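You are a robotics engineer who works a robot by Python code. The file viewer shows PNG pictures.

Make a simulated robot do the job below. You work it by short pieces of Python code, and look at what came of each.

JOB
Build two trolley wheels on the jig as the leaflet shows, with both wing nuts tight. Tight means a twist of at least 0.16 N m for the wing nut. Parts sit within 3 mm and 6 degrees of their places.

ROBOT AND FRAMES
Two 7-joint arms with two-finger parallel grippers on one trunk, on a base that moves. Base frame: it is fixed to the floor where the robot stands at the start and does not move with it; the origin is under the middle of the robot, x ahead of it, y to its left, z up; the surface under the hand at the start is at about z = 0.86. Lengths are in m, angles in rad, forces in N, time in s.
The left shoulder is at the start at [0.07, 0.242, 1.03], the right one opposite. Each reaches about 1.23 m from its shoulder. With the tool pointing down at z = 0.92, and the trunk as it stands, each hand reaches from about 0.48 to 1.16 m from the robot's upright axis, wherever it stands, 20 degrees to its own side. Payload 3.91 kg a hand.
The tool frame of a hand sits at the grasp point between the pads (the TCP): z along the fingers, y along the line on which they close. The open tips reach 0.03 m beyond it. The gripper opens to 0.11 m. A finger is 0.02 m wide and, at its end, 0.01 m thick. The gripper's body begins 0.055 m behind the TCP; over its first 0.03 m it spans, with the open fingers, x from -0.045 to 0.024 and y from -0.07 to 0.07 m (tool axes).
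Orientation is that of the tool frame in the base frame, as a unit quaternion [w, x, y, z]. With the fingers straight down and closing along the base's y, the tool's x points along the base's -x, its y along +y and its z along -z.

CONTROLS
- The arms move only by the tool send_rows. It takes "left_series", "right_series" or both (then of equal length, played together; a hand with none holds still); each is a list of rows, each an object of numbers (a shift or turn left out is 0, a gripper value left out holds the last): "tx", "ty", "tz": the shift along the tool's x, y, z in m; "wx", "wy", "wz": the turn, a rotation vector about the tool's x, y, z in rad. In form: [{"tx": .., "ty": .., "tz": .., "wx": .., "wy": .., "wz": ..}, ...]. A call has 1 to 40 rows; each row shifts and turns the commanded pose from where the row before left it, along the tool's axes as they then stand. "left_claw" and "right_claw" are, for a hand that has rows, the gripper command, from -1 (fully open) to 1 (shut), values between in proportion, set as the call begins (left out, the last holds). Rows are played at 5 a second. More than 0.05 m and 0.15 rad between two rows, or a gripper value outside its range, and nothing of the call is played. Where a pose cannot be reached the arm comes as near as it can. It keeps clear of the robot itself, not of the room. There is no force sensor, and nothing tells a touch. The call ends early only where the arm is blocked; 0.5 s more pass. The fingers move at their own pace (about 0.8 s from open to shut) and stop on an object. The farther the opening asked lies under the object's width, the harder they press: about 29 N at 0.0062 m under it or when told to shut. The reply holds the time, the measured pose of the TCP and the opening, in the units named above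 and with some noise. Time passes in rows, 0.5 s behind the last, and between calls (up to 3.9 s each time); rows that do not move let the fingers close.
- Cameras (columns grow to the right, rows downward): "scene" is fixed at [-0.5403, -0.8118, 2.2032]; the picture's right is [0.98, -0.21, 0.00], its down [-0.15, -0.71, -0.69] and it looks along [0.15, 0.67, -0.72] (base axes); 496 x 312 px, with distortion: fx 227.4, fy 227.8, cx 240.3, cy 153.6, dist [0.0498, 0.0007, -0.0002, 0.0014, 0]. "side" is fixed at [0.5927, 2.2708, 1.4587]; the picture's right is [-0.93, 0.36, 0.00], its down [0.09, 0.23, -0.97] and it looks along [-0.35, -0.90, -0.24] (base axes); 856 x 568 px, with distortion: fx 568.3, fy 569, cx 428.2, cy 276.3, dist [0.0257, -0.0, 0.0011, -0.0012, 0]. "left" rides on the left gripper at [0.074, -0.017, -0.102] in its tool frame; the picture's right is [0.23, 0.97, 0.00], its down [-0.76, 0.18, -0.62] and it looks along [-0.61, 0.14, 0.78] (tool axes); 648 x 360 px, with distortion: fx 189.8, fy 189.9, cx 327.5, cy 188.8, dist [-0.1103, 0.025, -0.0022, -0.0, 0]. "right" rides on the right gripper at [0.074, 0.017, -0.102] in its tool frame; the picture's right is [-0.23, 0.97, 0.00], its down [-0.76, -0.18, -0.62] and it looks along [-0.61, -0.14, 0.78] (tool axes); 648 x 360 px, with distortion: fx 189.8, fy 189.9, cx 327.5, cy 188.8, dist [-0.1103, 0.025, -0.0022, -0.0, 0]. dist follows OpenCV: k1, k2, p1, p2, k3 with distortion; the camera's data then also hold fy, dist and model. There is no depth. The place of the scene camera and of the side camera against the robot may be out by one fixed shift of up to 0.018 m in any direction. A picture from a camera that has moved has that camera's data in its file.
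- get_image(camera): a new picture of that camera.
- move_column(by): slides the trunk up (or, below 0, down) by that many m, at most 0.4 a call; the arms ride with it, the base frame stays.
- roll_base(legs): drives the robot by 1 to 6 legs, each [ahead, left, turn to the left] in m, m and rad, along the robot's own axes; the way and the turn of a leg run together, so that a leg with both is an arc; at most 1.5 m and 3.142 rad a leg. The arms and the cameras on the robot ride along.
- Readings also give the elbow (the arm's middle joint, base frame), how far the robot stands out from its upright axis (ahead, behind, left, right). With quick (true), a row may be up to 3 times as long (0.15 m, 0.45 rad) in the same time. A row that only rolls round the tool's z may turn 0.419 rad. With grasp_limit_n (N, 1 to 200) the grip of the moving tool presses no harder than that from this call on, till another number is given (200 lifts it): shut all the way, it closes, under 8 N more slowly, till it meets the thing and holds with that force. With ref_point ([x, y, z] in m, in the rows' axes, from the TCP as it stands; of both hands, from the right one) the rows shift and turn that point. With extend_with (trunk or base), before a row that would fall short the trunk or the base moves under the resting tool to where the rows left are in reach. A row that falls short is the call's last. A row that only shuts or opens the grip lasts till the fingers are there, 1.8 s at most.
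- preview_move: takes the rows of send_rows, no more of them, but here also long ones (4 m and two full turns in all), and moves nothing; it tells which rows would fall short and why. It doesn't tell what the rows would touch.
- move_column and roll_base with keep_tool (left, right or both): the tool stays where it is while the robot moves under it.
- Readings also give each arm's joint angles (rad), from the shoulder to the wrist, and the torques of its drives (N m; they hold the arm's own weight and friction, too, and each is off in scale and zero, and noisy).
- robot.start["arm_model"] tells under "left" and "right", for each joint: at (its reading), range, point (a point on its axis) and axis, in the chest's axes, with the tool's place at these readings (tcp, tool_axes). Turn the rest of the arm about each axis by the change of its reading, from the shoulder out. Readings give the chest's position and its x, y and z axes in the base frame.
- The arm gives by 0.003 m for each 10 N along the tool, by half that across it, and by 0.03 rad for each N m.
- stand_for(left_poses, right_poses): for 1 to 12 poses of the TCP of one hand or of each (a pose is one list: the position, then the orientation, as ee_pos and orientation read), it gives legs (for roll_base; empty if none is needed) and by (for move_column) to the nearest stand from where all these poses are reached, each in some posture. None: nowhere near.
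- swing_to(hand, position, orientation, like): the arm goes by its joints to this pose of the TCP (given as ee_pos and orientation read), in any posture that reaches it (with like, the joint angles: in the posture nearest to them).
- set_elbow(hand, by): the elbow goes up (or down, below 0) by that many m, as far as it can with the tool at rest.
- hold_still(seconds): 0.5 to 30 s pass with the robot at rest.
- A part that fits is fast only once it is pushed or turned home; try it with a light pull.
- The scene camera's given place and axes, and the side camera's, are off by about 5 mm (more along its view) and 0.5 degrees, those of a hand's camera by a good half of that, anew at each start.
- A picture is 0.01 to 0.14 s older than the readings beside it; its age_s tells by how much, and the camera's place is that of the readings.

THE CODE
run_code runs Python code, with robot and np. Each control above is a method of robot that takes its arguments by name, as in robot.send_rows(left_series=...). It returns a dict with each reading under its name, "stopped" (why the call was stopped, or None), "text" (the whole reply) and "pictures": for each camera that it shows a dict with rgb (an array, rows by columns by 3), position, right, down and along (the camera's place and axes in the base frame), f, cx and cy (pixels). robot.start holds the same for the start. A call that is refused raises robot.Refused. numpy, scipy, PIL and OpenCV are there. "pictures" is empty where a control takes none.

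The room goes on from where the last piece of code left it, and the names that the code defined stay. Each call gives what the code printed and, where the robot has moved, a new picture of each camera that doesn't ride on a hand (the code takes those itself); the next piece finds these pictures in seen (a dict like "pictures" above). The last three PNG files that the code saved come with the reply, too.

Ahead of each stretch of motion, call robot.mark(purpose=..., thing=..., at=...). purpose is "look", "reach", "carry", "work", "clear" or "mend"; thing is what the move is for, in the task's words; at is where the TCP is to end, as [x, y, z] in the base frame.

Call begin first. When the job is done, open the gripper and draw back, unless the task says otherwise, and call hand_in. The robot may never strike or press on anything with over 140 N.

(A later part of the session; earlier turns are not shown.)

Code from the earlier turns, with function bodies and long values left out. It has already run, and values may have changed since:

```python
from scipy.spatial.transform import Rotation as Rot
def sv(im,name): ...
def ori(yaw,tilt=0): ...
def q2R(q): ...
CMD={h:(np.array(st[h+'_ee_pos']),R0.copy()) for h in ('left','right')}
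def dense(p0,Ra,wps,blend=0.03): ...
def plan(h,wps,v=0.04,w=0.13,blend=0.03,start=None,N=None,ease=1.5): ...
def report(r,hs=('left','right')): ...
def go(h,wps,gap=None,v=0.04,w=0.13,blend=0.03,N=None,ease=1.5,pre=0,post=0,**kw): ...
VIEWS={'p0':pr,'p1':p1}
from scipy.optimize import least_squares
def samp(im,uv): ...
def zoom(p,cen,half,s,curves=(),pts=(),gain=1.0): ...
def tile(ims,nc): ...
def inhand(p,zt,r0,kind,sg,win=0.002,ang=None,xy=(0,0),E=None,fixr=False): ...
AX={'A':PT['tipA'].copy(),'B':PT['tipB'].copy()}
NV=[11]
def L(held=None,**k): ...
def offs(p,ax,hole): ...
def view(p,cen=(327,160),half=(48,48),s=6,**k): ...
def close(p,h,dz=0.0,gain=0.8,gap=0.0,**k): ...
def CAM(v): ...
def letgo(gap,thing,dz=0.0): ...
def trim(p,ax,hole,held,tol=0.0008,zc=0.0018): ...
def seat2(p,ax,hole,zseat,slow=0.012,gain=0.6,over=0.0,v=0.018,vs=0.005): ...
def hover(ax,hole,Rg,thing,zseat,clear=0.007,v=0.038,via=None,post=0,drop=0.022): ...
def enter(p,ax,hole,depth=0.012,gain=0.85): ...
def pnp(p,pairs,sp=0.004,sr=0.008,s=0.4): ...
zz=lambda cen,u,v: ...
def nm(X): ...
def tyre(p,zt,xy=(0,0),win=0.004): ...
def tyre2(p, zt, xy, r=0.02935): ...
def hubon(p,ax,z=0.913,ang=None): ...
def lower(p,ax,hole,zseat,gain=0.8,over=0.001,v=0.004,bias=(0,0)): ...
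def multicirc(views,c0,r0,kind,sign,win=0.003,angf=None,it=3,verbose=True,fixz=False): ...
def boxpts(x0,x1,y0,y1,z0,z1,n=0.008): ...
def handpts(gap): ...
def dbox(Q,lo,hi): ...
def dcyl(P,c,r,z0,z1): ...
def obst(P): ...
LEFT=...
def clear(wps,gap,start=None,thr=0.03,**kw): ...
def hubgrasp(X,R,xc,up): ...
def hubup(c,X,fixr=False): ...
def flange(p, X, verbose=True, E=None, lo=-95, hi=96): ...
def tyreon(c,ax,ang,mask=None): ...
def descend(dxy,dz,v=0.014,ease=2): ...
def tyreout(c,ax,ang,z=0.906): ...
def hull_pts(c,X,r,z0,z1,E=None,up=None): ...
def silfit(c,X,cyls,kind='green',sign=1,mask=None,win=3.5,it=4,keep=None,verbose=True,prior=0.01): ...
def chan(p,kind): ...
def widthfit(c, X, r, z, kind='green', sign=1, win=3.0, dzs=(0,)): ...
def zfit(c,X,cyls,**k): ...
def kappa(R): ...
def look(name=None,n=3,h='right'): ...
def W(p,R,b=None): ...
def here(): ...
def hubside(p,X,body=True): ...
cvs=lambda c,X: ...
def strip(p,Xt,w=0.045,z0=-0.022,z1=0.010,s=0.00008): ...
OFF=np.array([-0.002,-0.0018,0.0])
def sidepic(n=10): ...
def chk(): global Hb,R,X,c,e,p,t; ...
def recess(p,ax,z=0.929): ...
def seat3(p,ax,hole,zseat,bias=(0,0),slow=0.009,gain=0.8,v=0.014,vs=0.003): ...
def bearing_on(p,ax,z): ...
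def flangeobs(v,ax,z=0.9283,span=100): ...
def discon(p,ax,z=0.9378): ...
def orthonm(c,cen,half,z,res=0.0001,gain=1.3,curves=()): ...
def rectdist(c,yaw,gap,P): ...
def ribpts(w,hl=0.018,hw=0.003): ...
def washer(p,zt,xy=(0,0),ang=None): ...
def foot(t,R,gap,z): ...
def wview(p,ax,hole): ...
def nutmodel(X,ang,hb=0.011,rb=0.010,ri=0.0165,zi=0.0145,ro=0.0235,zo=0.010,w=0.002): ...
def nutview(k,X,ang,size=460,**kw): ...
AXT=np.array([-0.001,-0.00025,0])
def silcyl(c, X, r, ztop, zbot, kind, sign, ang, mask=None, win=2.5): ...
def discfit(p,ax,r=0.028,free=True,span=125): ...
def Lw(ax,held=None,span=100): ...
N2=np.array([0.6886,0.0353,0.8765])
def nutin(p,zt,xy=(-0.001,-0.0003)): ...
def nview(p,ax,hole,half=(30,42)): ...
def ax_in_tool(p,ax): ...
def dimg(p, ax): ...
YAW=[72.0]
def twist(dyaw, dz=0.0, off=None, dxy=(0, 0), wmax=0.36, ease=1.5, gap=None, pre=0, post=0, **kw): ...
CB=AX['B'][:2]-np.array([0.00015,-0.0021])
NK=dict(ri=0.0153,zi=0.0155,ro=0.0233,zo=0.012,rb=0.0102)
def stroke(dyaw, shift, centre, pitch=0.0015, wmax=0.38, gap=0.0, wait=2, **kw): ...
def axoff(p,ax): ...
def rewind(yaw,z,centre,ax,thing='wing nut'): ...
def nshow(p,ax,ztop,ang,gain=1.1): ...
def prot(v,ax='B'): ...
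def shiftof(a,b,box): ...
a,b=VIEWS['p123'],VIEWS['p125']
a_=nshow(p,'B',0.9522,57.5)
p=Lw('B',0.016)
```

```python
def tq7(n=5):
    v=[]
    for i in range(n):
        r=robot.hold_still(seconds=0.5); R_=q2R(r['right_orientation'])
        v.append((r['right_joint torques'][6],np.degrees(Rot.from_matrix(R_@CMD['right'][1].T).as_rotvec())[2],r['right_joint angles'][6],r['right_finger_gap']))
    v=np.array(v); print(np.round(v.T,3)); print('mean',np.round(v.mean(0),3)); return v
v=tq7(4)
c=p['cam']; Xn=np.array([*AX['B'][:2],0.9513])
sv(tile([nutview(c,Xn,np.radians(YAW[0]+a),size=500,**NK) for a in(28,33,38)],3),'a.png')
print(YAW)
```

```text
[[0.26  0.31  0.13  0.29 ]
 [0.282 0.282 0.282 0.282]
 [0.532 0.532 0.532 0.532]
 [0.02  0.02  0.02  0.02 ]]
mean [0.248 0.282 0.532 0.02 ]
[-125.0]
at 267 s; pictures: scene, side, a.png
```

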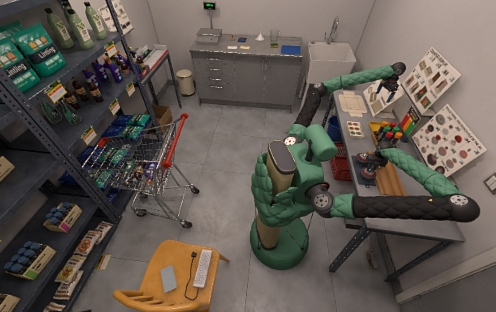

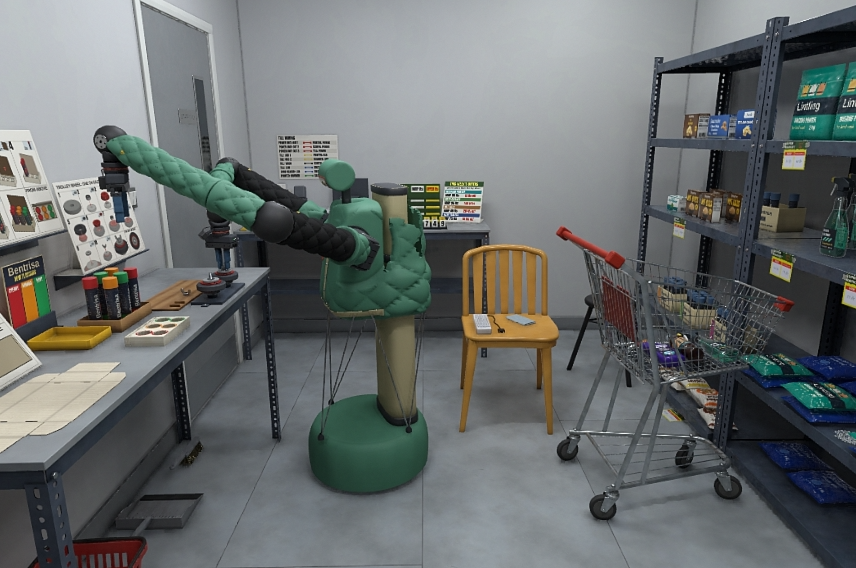

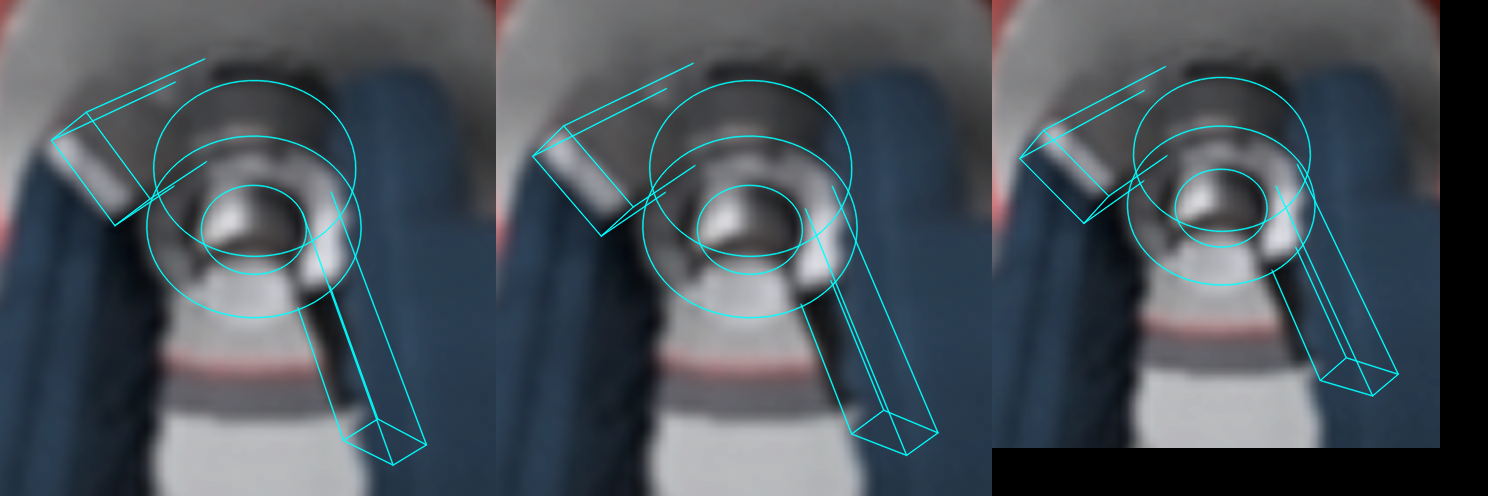

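```python
pprev=p
r=twist(-10,-0.00005,None,wmax=0.09,ease=0,gap=0.0,pre=1,grasp_limit_n=200)
v=tq7(3)
p=Lw('B',0.016); c=p['cam']
sv(tile([nutview(c,Xn,np.radians(YAW[0]+a),size=500,**NK) for a in(31,36)]+[zoom(VIEWS[k],(326,166),(30,30),8,gain=1.2) for k in('p127','p%d'%NV[0])],2),'a.png')
```

```text
right t 268.1 pos [ 0.5463 -0.0206  0.9745] err mm [-1.1  0.1 -2.7] rot deg [-0.41  0.08  0.28] gap 0.0193 q [2.213, 0.557, -1.941, 2.213, -1.134, 1.269, 0.695] tq [35.18, -5.67, 14.27, -7.13, 0.16, -0.2, 0.46]
[[0.44  0.32  0.28 ]
 [0.284 0.284 0.284]
 [0.695 0.695 0.695]
 [0.019 0.019 0.019]]
mean [0.347 0.284 0.695 0.019]
p128 tool [ 0.5458 -0.0216  0.9763] -cmd [-1.66 -0.83 -0.88] [-0.25 -0.06  0.29]
 loc [] ['jN', 'jF', 'jR', 'tR'] dv [ 1.2 -1.5  7.4  0.1  0.3  1.2] rms 1.13 tool [ 0.5435 -0.0245  0.9696] -cmd [-3.93 -3.76 -7.57]
 disc fix [3.3 2.1 0. ] 43 0.22 tool [ 0.5468 -0.0224  0.9696] axis-axle [-1.67 -0.08] axis-cmd [-1.51 -2.19 -7.57]
at 270 s; pictures: scene, side, a.png
```

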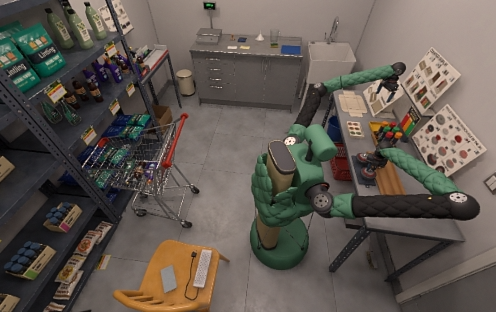

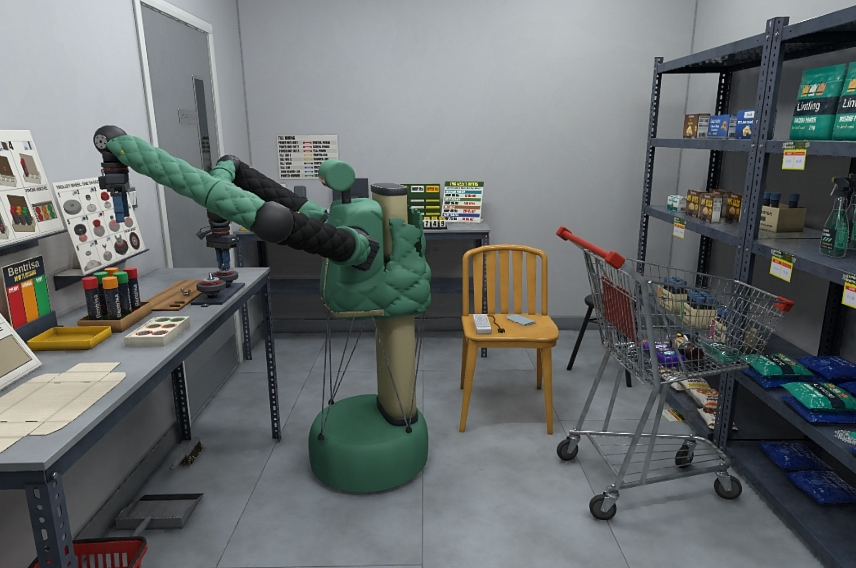

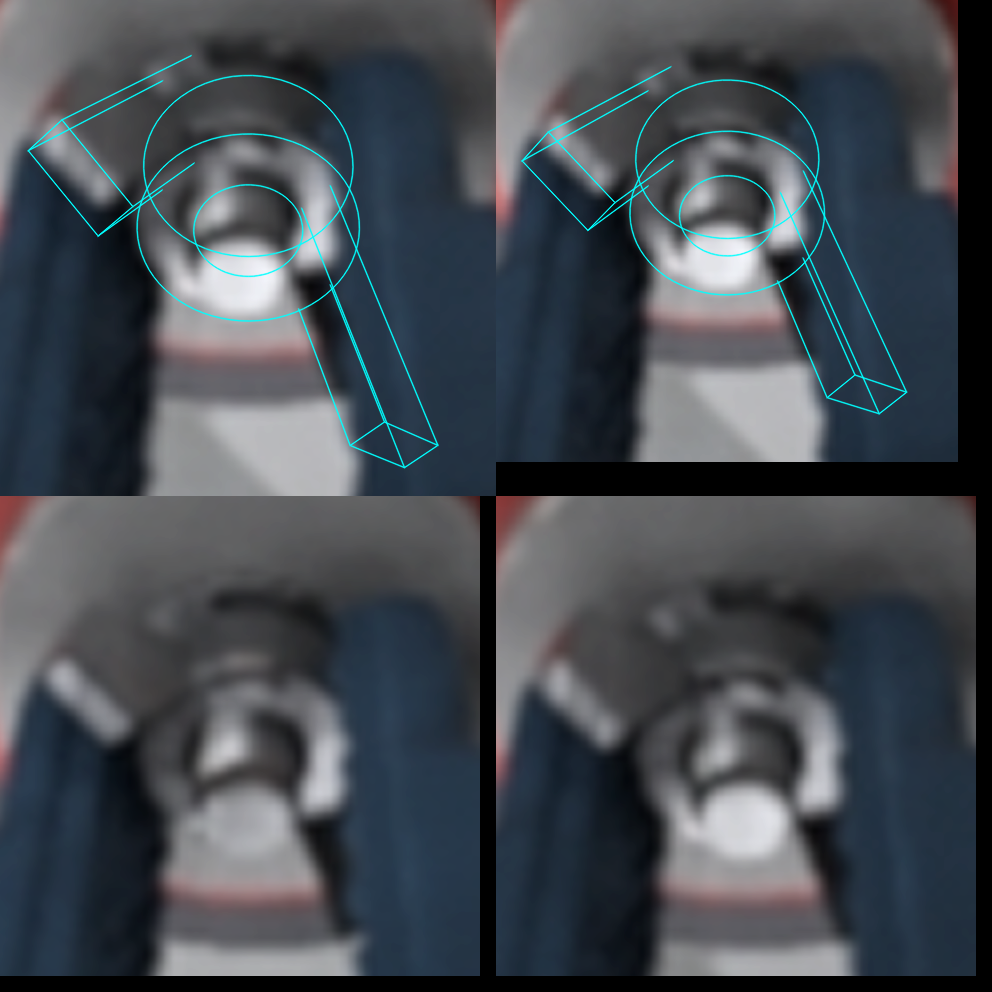

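```python
r=twist(-4,0.0,None,wmax=0.09,ease=0)
v=tq7(4)
p=look('t1')
sv(tile([zoom(VIEWS[k],(326,166),(30,30),8,gain=1.2) for k in('p128','t1')],2),'a.png')
print('near wing shift',shiftof(VIEWS['p128'],VIEWS['t1'],(300,154,314,169)),shiftof(VIEWS['p127'],VIEWS['p128'],(300,154,314,169)))
```

```text
right t 270.0 pos [ 0.5463 -0.0207  0.9745] err mm [-1.1  0.  -2.7] rot deg [-0.15  0.07  0.58] gap 0.0195 q [2.218, 0.557, -1.946, 2.213, -1.133, 1.262, 0.757] tq [36.22, -5.98, 15.31, -6.61, 0.29, -0.46, 0.23]
[[0.37  0.4   0.39  0.33 ]
 [0.474 0.474 0.474 0.474]
 [0.757 0.759 0.759 0.759]
 [0.02  0.02  0.02  0.02 ]]
mean [0.373 0.474 0.758 0.02 ]
t1 tool [ 0.5457 -0.0227  0.9758] -cmd [-1.68 -2.01 -1.37] [-0.07  0.07  0.43]
near wing shift (np.float64(-0.6), np.float64(0.7), np.float32(0.062)) (np.float64(-0.1), np.float64(0.7), np.float32(0.022))
at 272 s; pictures: scene, side, a.png
```

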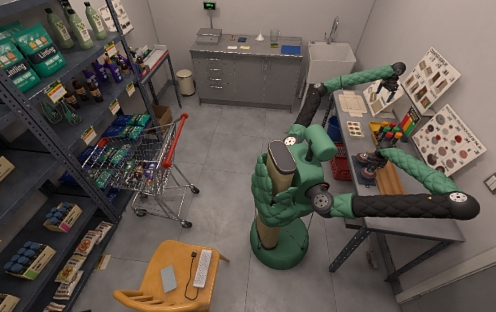

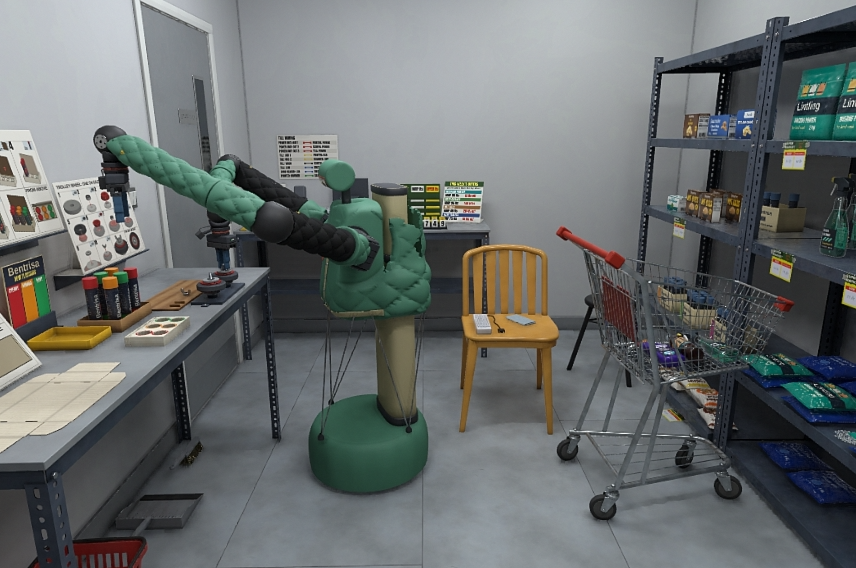

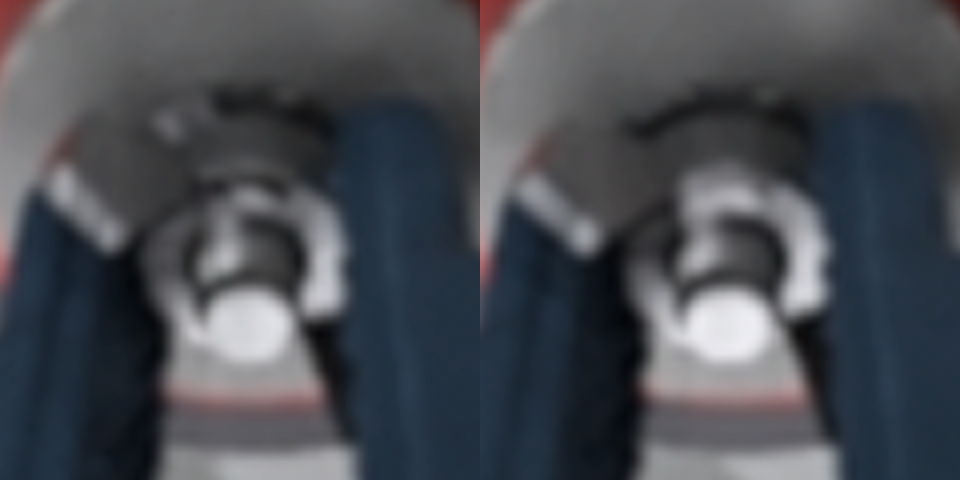

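```python
r=twist(-7,0.0,None,wmax=0.07,ease=0)
v=tq7(3)
p=look('t2')
sv(tile([zoom(VIEWS[k],(326,166),(30,30),8,gain=1.2) for k in('t1','t2')],2),'a.png')
print('near wing shift',shiftof(VIEWS['t1'],VIEWS['t2'],(300,154,314,169)))
```

```text
right t 272.8 pos [ 0.5465 -0.0206  0.9746] err mm [-0.9  0.1 -2.6] rot deg [0.   0.   1.17] gap 0.02 q [2.229, 0.553, -1.958, 2.213, -1.126, 1.251, 0.864] tq [34.6, -5.01, 14.06, -6.23, 0.69, 0.41, 0.88]
[[0.93  0.89  0.8  ]
 [1.166 1.166 1.166]
 [0.866 0.866 0.866]
 [0.02  0.02  0.02 ]]
mean [0.873 1.166 0.866 0.02 ]
t2 tool [ 0.5463 -0.0225  0.9749] -cmd [-1.11 -1.73 -2.29] [0.04 0.02 1.02]
near wing shift (np.float64(-2.0), np.float64(2.1), np.float32(0.221))
at 274 s; pictures: scene, side, a.png
```

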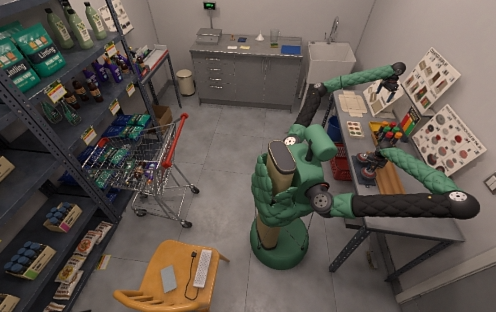

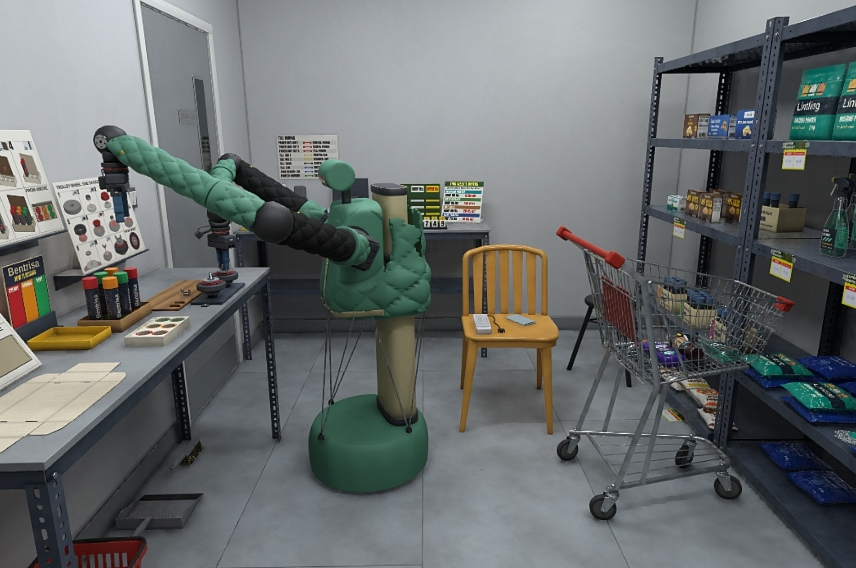

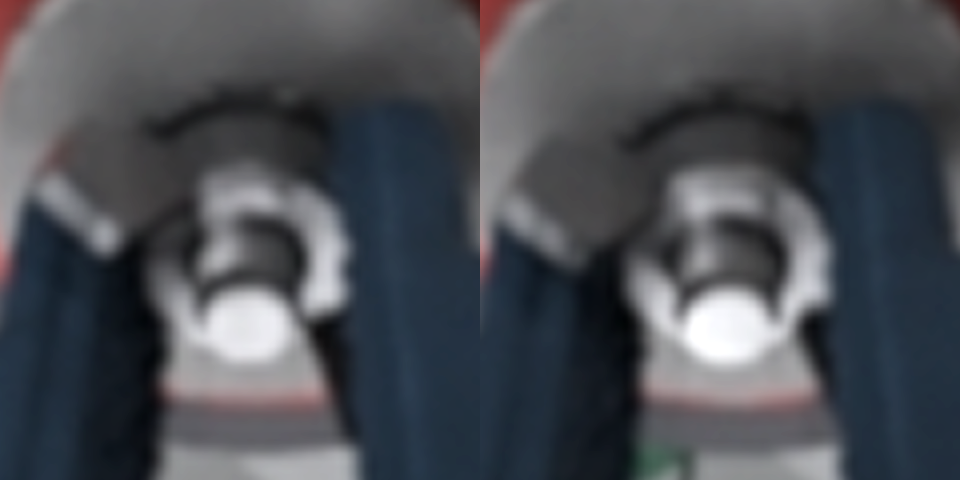

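```python
r=letgo(0.038,'wing nut',dz=0.001)
p=Lw('B'); prot(p)
sv(nshow(p,'B',0.9512,YAW[0]+41),'a.png')
print(YAW,np.degrees(np.arctan2(-CMD['right'][1][1,0],-CMD['right'][1][0,0])))
```

```text
right t 275.0 pos [ 0.5459 -0.0229  0.975 ] err mm [-1.5 -2.2 -3.2] rot deg [0.   0.   0.08] gap 0.0382 q [2.232, 0.553, -1.96, 2.213, -1.122, 1.251, 0.881] tq [34.0, -5.9, 14.05, -7.06, 0.01, -0.14, 0.16]
p129 tool [ 0.5445 -0.0222  0.977 ] -cmd [-2.94 -1.49 -1.21] [-0.08  0.11  0.08]
 loc ['tipB'] ['jN', 'tN', 'jR', 'tR'] dv [ 2.5 -2.5 -1.1 -0.   0.3 -0.1] rms 0.69 tool [ 0.5478 -0.0236  0.9763] -cmd [ 0.4  -2.89 -1.94]
 disc fix [0.53 0.62 0.  ] 43 0.09 tool [ 0.5484 -0.023   0.9763] axis-axle [-0.19 -0.53] axis-cmd [-0.05 -2.63 -1.94]
 tip pred [325.87 174.86] rise [(148.4, 8), (154.3, 26), (157.7, 15), (163.4, 15), (169.6, 63)] fall [(143.2, -13), (146.0, -15), (160.1, -37), (167.3, -10), (179.4, -37), (184.4, -23)]
[-146.0] -146.0
at 275 s; pictures: scene, side, a.png
```

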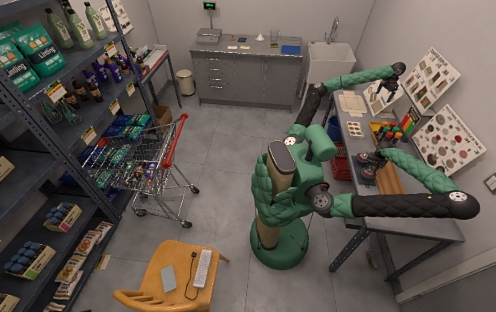

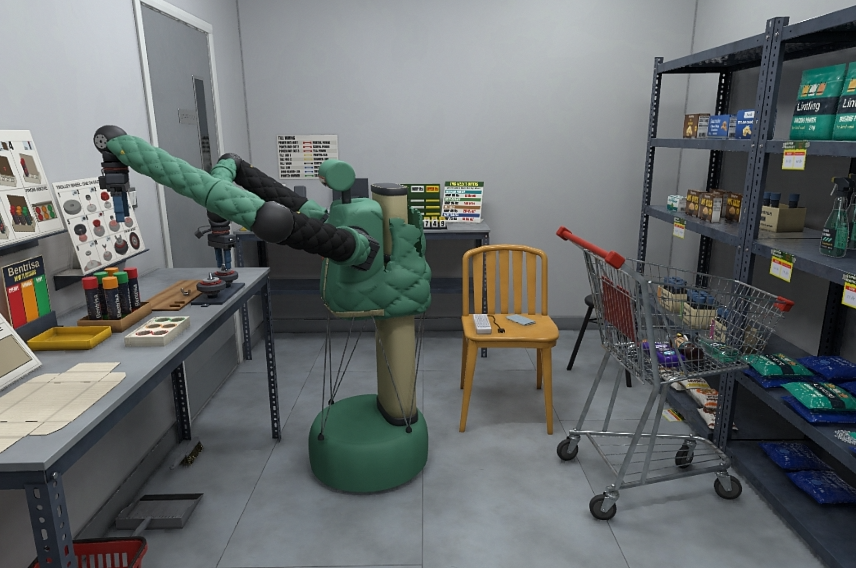

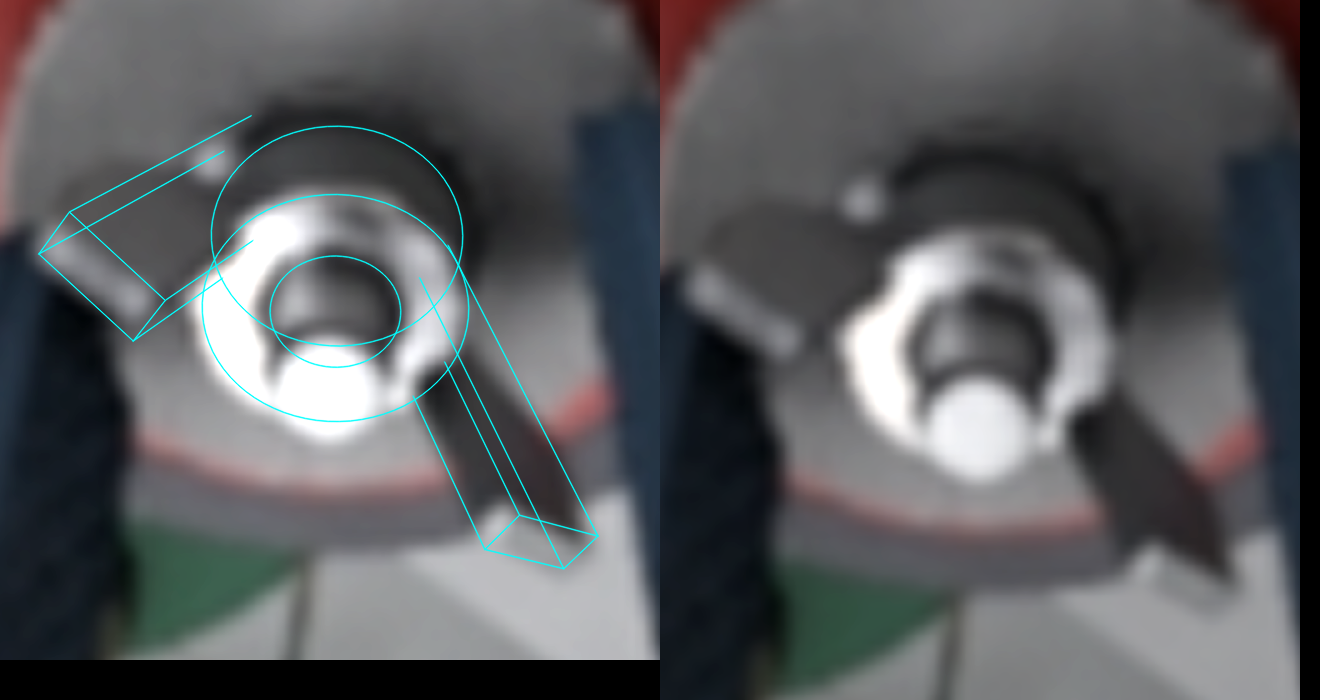

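```python
LEFT['nutB']=(np.array([*AX['B'][:2],0.967]),0.024,0.94,0.967); LEFT.pop('N2')
Rn=ori(-24)
OFF[:]=[-0.0024,-0.0016,-0.0010]
tg=np.array([*N2[:2],0.9010])-Rn@AXT
c0,R1=CMD['right']
via=[(np.array([c0[0],c0[1],1.032]),R1,0.025),W(tg+[0,0,0.085],Rn,0.045),W(tg,Rn)]
clear(via,0.038,thr=0.04)
rows,end=plan('right',via,v=0.04,w=0.145,ease=2.5); print(len(rows)); print(robot.preview_move(right_series=rows)['text'])
pts,us,sl=dense(c0,R1,via,0.03)
for i in range(0,len(us),len(us)//25): Rr=sl(us[i]).as_matrix(); print(np.round(pts[i],3),round(np.degrees(np.arctan2(-Rr[1,0],-Rr[0,0]))),end='; ')
```

```text
{'axleB': (12.3, 'fingers', 0.0), 'tyreB': (18.9, 'fingers', 0.0), 'nutB': (-6.7, 'fingers', 0.0), 'tray': (2.2, 'fingers', 3.0), 'table': (8.0, 'fingers', 3.0), 'axleA': (38.2, 'camera', 3.0)}
21
every row is in reach
[ 0.547 -0.021  0.978] -146; [ 0.547 -0.021  0.985] -146; [ 0.547 -0.021  0.991] -146; [ 0.547 -0.021  0.998] -146; [ 0.547 -0.021  1.004] -146; [ 0.548 -0.021  1.012] -146; [ 0.549 -0.02   1.019] -146; [ 0.553 -0.019  1.024] -146; [ 0.558 -0.016  1.026] -146; [ 0.565 -0.014  1.026] -136; [ 0.576 -0.009  1.023] -122; [ 0.593 -0.002  1.018] -107; [0.61  0.005 1.012] -92; [0.627 0.012 1.007] -78; [0.645 0.019 1.001] -63; [0.658 0.024 0.997] -48; [0.668 0.029 0.991] -34; [0.676 0.032 0.984] -24; [0.683 0.034 0.976] -24; [0.687 0.036 0.966] -24; [0.69  0.037 0.955] -24; [0.69  0.038 0.943] -24; [0.69  0.038 0.933] -24; [0.69  0.038 0.922] -24; [0.69  0.038 0.912] -24; [0.69  0.038 0.902] -24;
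at 275 s; pictures: scene, side
```

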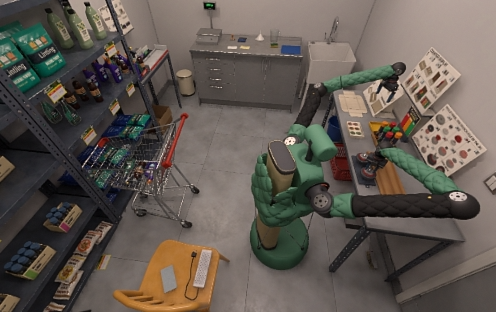

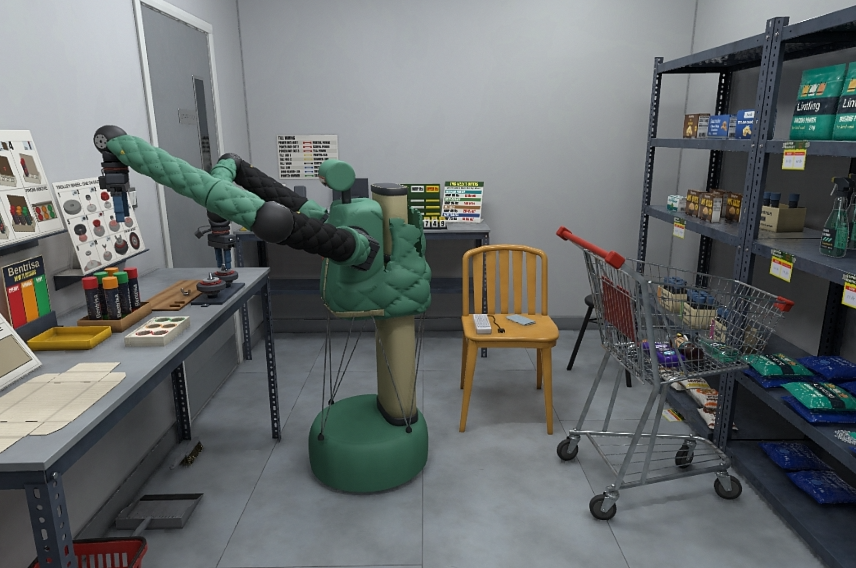

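```python
robot.mark(purpose='reach',thing='wing nut',at=np.round(tg,4).tolist())
r=go('right',via,gap=0.038,v=0.04,w=0.145,ease=2.5,post=1)
p=L(); t,R=p['tool']
h=R.T@(N2-t); print('N2 in tool',np.round(h*1e3,2))
def nutin2(p,zt,xy=(-0.001,-0.0003),pts=False):
    an=np.r_[np.arange(45,135,5),np.arange(190,335,5)]
    g=inhand(p,zt,0.0055,'gray:0.6',1,0.002,xy=xy,ang=np.r_[np.arange(50,130,5),np.arange(225,330,5)]); f=inhand(p,zt,0.0103,'blue',-1,0.0022,xy=xy,ang=np.r_[np.arange(45,135,5),np.arange(180,335,5)])
    print(' nut rim',np.round(f['c']*1e3,2),round(f['r']*2e3,2),round(f['mad']*1e3,2),'hole',np.round(g['c']*1e3,2),round(g['r']*2e3,2),round(g['mad']*1e3,2)); return f,g
f,g=nutin2(p,h[2],h[:2])
sv(tile([nutview(p['cam'],N2,np.radians(-46.2),size=700,**NK),view(p,cen=(327,168),half=(32,35),s=10,gain=1.4,pts=[f['pts'],g['pts']])],2),'a.png')
```

```text
right t 279.6 pos [0.6894 0.0376 0.9008] err mm [-0.8  0.1 -1.2] rot deg [0.02 0.11 0.1 ] gap 0.0382 q [1.847, 0.454, -1.768, 1.887, -1.361, 1.421, -1.332] tq [44.73, -1.89, 17.75, -2.83, -0.04, -0.18, 0.24]
p130 tool [0.6883 0.0376 0.9012] -cmd [-1.87  0.05 -0.83] [0.09 0.34 0.05]
 loc [] ['tN', 'tL', 'jF', 'tR'] dv [ 0.1 -0.1  0.8  0.1  0.1 -0. ] rms 0.53 tool [0.6887 0.0374 0.9005] -cmd [-1.53 -0.09 -1.51]
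N2 in tool [-0.95 -1.97 23.99]
 nut rim [-1.12 -2.31 23.99] 20.75 0.09 hole [-0.96 -1.9  23.99] 10.34 0.2
at 280 s; pictures: scene, side, a.png
```

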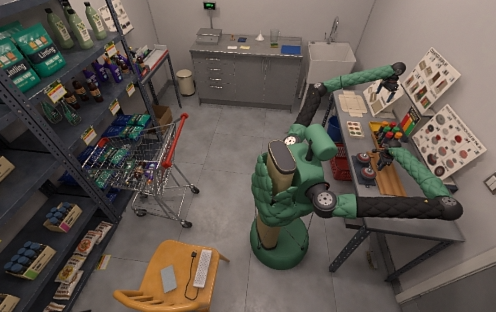

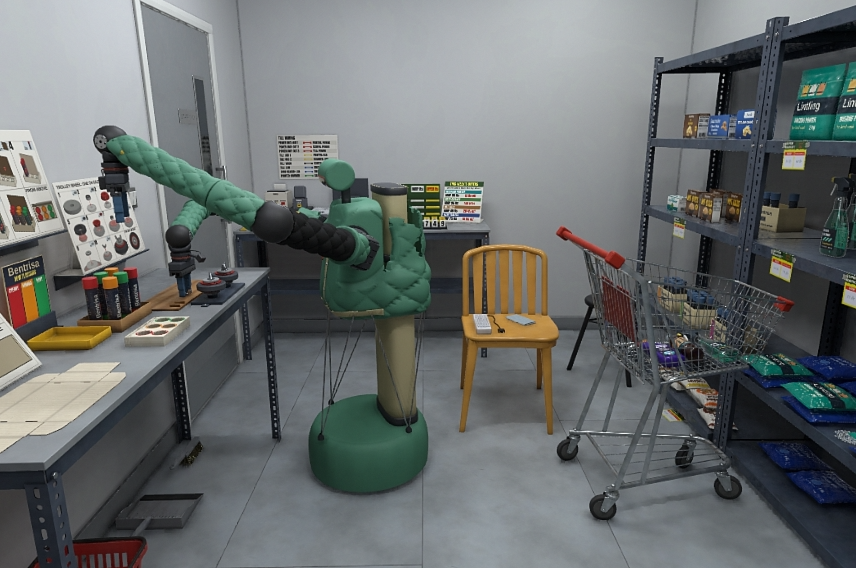

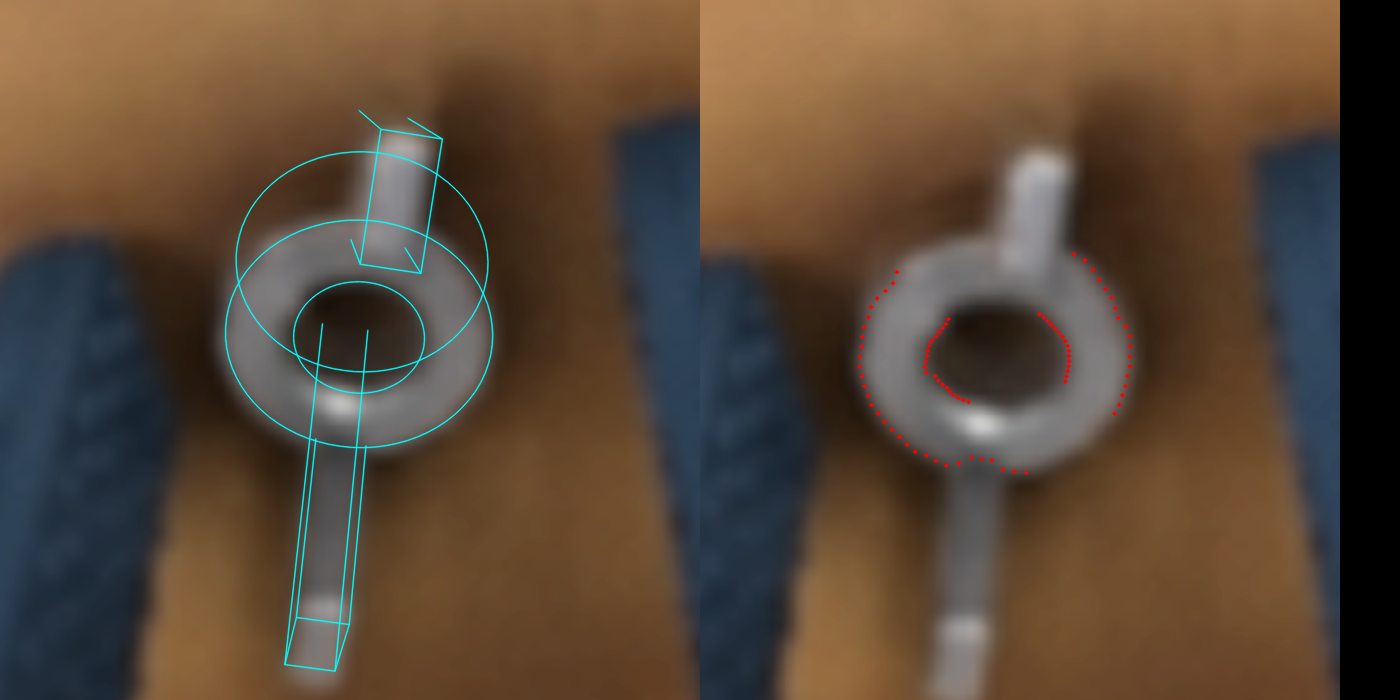

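```python
r=close(p,np.array([0,-0.0017,0]),dz=0.0003,gain=0.7,N=1,ease=0)
p=L(0.016); t,R=p['tool']
h=R.T@(N2-t); print('N2 in tool',np.round(h*1e3,2))
f,g=nutin2(p,0.0242)
print('shift',shiftof(VIEWS['p130'],p,(316,190,327,203)))
a_=view(p,cen=(327,168),half=(32,35),s=10,gain=1.4,pts=[f['pts'],g['pts']]); sv(a_,'a.png')
if 0.017<p['gap']<0.021:
    hole=np.array([-0.0011,-0.0003,0.0352]); YAW[0]=76.0; Rs=ori(YAW[0])
    OFF[:]=[-0.0015,-0.0030,-0.0003]
    p0=here(); R1=CMD['right'][1]; tgA=AX['A']+[0,0,0.007]-Rs@hole; top=tgA+[0,0,0.022]
    via=[W(p0+[0,0,0.02],R1,0.008),W((p0[0]-0.005,p0[1]+0.004,top[2]),ori(20),0.055)]
    wp=via+[W(top,Rs,0.014),W(tgA,Rs)]
    clear(wp,0.02,thr=0.04)
    rows,end=plan('right',wp,v=0.036,w=0.14,ease=2.5); print(len(rows))
    print(robot.preview_move(right_series=rows+[{'tz':0.023}]+[{'wz':np.radians(372)/16}]*16)['text'])
```

```text
right t 280.3 pos [0.6887 0.0353 0.9005] err mm [-1.  -1.1 -1.8] rot deg [-0.06  0.25  0.1 ] gap 0.0186 q [1.848, 0.456, -1.768, 1.887, -1.36, 1.422, -1.333] tq [45.56, -2.23, 18.72, -3.4, 0.04, -0.03, 0.13]
p131 tool [0.6892 0.0364 0.9026] -cmd [-0.53 -0.07  0.26] [0.14 0.31 0.05]
 loc [] ['tN', 'jF', 'tR'] dv [-0.  -0.3  0.2  0.1  0.2 -0.4] rms 1.35 tool [0.6891 0.0364 0.9023] -cmd [-0.59 -0.01 -0.04]
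N2 in tool [-0.13 -1.25 25.76]
 nut rim [ 0.96 -1.05 24.2 ] 19.17 0.45 hole [ 0.49  0.18 24.2 ] 10.57 0.2
shift (np.float64(1.6), np.float64(-2.4), np.float32(0.205))
{'axleA': (10.1, 'fingers', 4.0), 'tray': (3.2, 'fingers', 0.0), 'table': (9.0, 'fingers', 0.0)}
17
every row is in reach
at 280 s; pictures: scene, side, a.png
```

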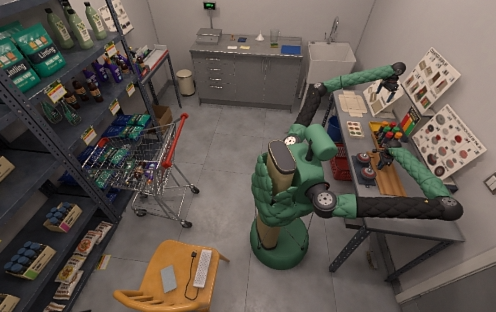

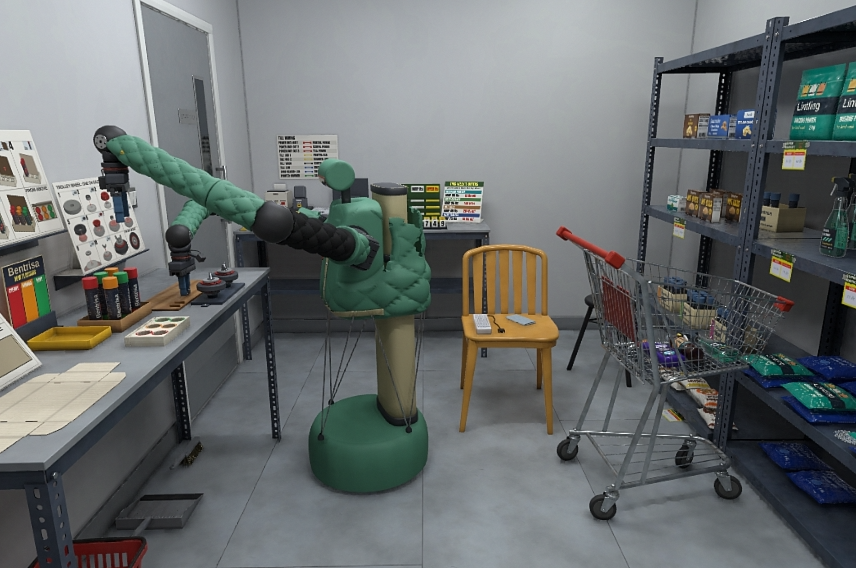

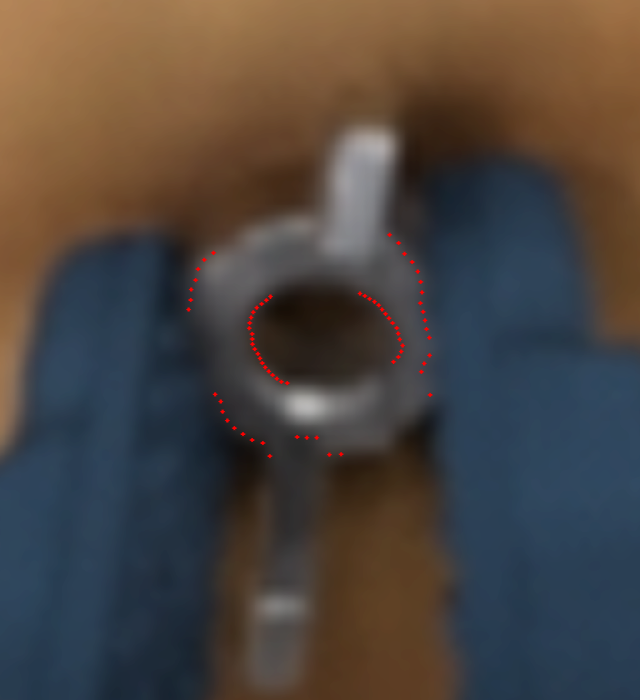

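```python
hole=np.array([-0.0006,-0.0003,0.0366])
tgA=AX['A']+[0,0,0.007]-Rs@hole; top=tgA+[0,0,0.022]
via=[W(p0+[0,0,0.02],R1,0.008),W((p0[0]-0.005,p0[1]+0.004,top[2]),ori(20),0.055)]
r=hover('A',hole,Rs,'wing nut',0.9400,via=via,v=0.036)
p=Lw('A',0.016); e=offs(p,'A',hole); f,g=nutin2(p,0.0256)
print([l for l in r['text'].split('\n') if 'allow' in l])
sv(nview(p,'A',hole),'a.png')
```

```text
right t 284.7 pos [0.5997 0.115  1.0031] err mm [-0.1  0.3 -2.9] rot deg [-0.25 -0.05 -0.06] gap 0.0186 q [1.845, 0.34, -1.52, 1.941, -1.288, 1.611, -2.857] tq [43.29, 0.03, 18.44, -3.82, 0.04, -0.14, 0.15]
p132 tool [0.5989 0.1154 1.0049] -cmd [-0.88  0.65 -1.1 ] [-0.24  0.06 -0.04]
 loc [] ['jN', 'tN', 'jF', 'tF'] dv [-1.3 -0.1  0.2 -0.1 -0.2 -0.3] rms 0.48 tool [0.6001 0.1149 1.0047] -cmd [ 0.3   0.15 -1.32]
 disc fix [-0.37 -3.03  0.  ] 62 0.18 tool [0.5997 0.1118 1.0047] axis-axle [1.48 0.54] axis-cmd [ 0.42 -1.97 -1.33]
 hole - axle mm [ 1.41 -0.02  5.97]
 nut rim [-0.49 -0.84 25.6 ] 19.53 0.17 hole [-0.73 -0.55 25.6 ] 11.49 0.08
["right joints allow a turn about the tool's z of: [6.283, -0.175]"]
at 285 s; pictures: scene, side, a.png
```

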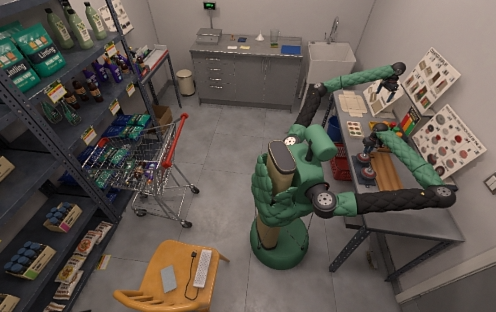

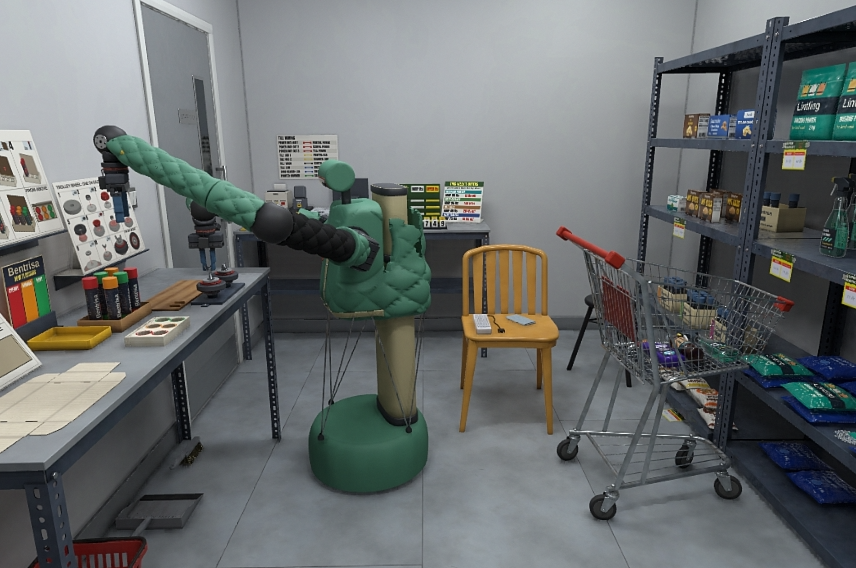

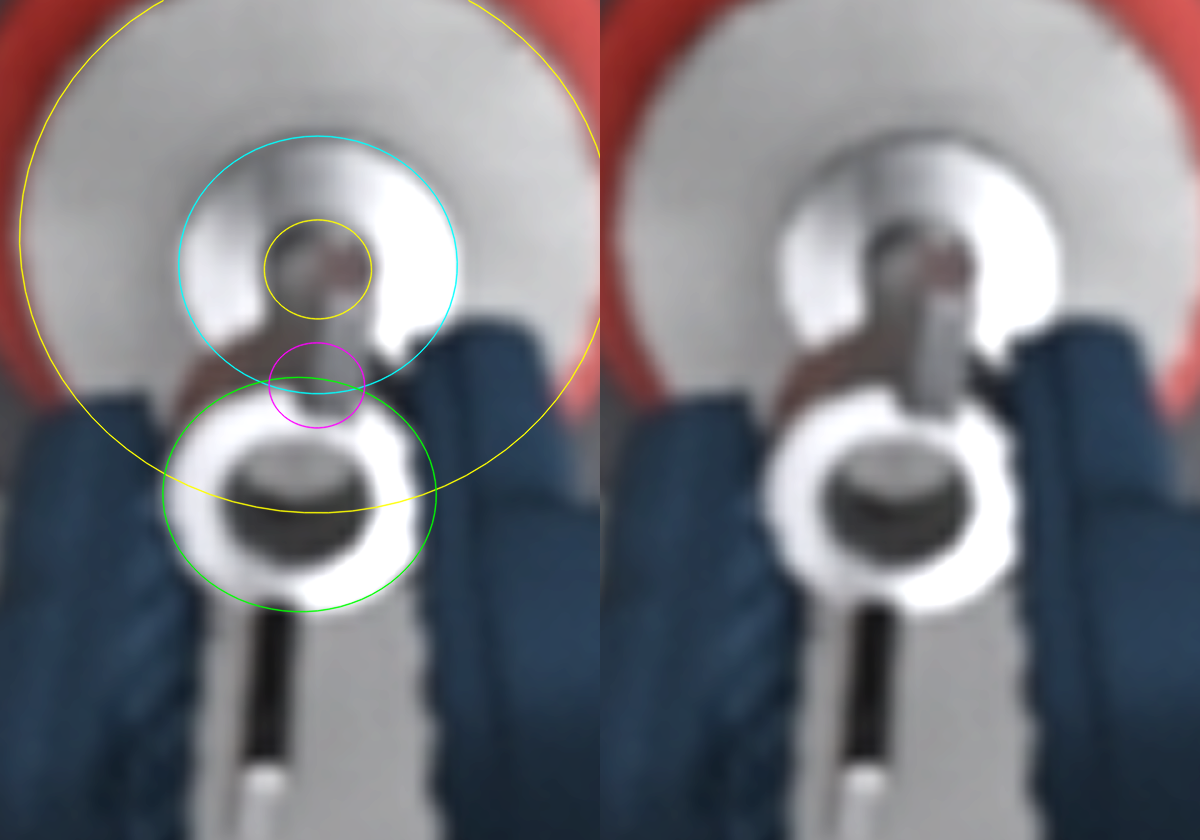

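```python
hole=np.array([-0.0007,-0.0004,0.0366]); e=offs(p,'A',hole)
c0,R=CMD['right']; c1=c0-0.85*np.array([e[0],e[1],0])
r1,e1=plan('right',[(c1+[0,0,-0.002],R)],N=1,ease=0); r2,e2=plan('right',[(c1+[0,0,-e[2]-0.006],R)],N=4,ease=0,start=e1)
r=robot.send_rows(right_series=r1+r2); CMD['right']=e2; report(r,('right',))
p=Lw('A',0.016); e=offs(p,'A',hole); f,g=nutin2(p,0.0256)
sv(nview(p,'A',hole),'a.png')
```

```text
hole - axle mm [1.53 0.05 5.97]
right t 285.9 pos [0.5973 0.1136 0.9942] err mm [-1.2 -1.   0.2] rot deg [-0.09 -0.07 -0.06] gap 0.0186 q [1.834, 0.342, -1.527, 1.95, -1.302, 1.6, -2.85] tq [41.62, -0.25, 16.96, -3.12, 0.11, 0.29, 0.21]
p133 tool [0.5963 0.1131 0.9938] -cmd [-2.17 -1.57 -0.2 ] [-0.2  -0.08 -0.09]
 loc [] ['jN', 'tN', 'jF', 'tF'] dv [-1.5  0.3 -0.2 -0.1 -0.2 -0.3] rms 0.47 tool [0.5978 0.1125 0.9941] -cmd [-0.74 -2.18  0.13]
 disc fix [ 0.55 -0.91  0.  ] 55 0.1 tool [0.5983 0.1116 0.9941] axis-axle [0.05 0.27] axis-cmd [ 0.29 -2.18  0.12]
 hole - axle mm [ 0.18 -0.18 -4.55]
 nut rim [-0.62 -0.88 25.6 ] 19.52 0.31 hole [-0.95 -0.61 25.6 ] 11.12 0.09
at 286 s; pictures: scene, side, a.png
```

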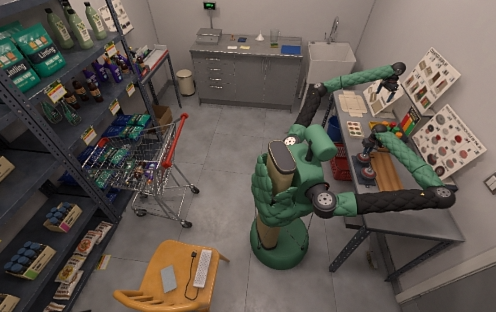

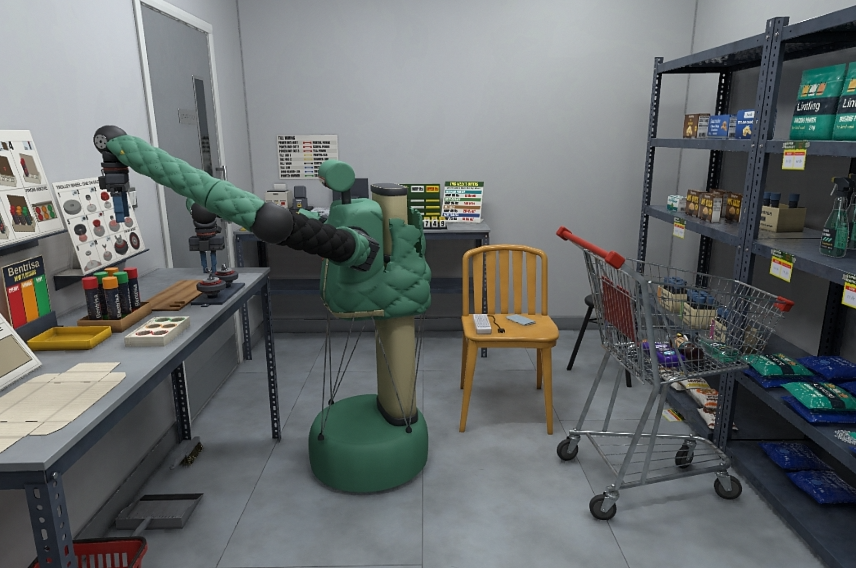

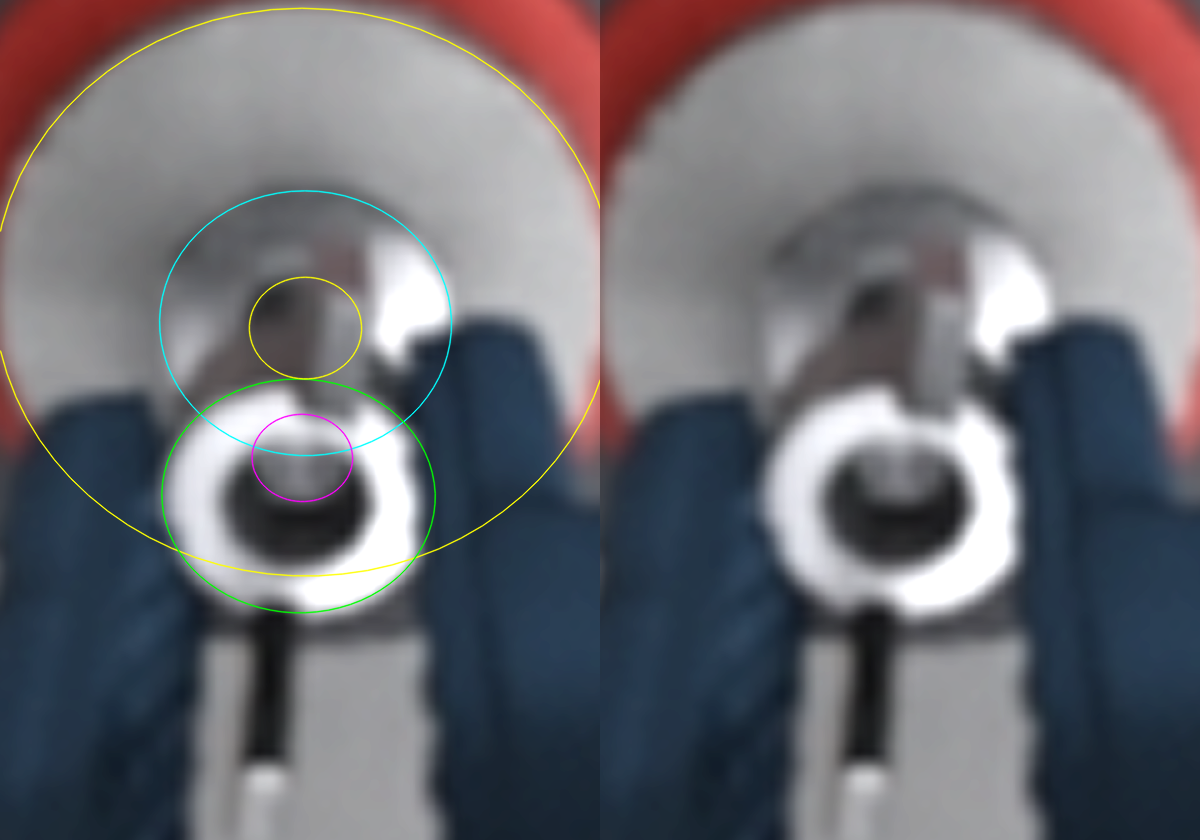

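```python
c0,R=CMD['right']; dz=-0.018-e[2]
r1,e1=plan('right',[(c0+[0,0,dz+0.004],R)],N=2,ease=0); r2,e2=plan('right',[(c0+[0,0,dz],R)],N=2,ease=0,start=e1)
r=robot.send_rows(right_series=r1+r2); CMD['right']=e2; report(r,('right',))
p=Lw('A',0.016); e=offs(p,'A',hole); prot(p,'A')
sv(nview(p,'A',hole),'a.png')
```

```text
right t 287.0 pos [0.5978 0.1157 0.9813] err mm [-0.7  1.1  0.7] rot deg [-0.02 -0.16 -0.06] gap 0.0186 q [1.819, 0.342, -1.536, 1.958, -1.321, 1.59, -2.847] tq [38.17, -0.53, 14.29, -2.08, 0.31, 0.84, 0.05]
p134 tool [0.5961 0.1135 0.9831] -cmd [-2.39 -1.16  2.58] [-0.05  0.   -0.03]
 loc [] ['jN', 'tN', 'jF', 'tF'] dv [-2.2 -0.4  0.8 -0.  -0.2 -0.3] rms 0.53 tool [0.5982 0.1126 0.9823] -cmd [-0.29 -2.02  1.75]
 disc fix [ 0.37 -0.84  0.  ] 50 0.15 tool [0.5986 0.1118 0.9823] axis-axle [0.33 0.5 ] axis-cmd [ 0.57 -1.95  1.75]
 hole - axle mm [  0.42   0.13 -16.37]
 tip pred [326.68 170.06] rise [(157.9, 36), (165.7, 67), (187.5, 19)] fall [(140.6, -18), (160.3, -18), (163.2, -36), (177.4, -37), (180.7, -14)]
at 287 s; pictures: scene, side, a.png
```

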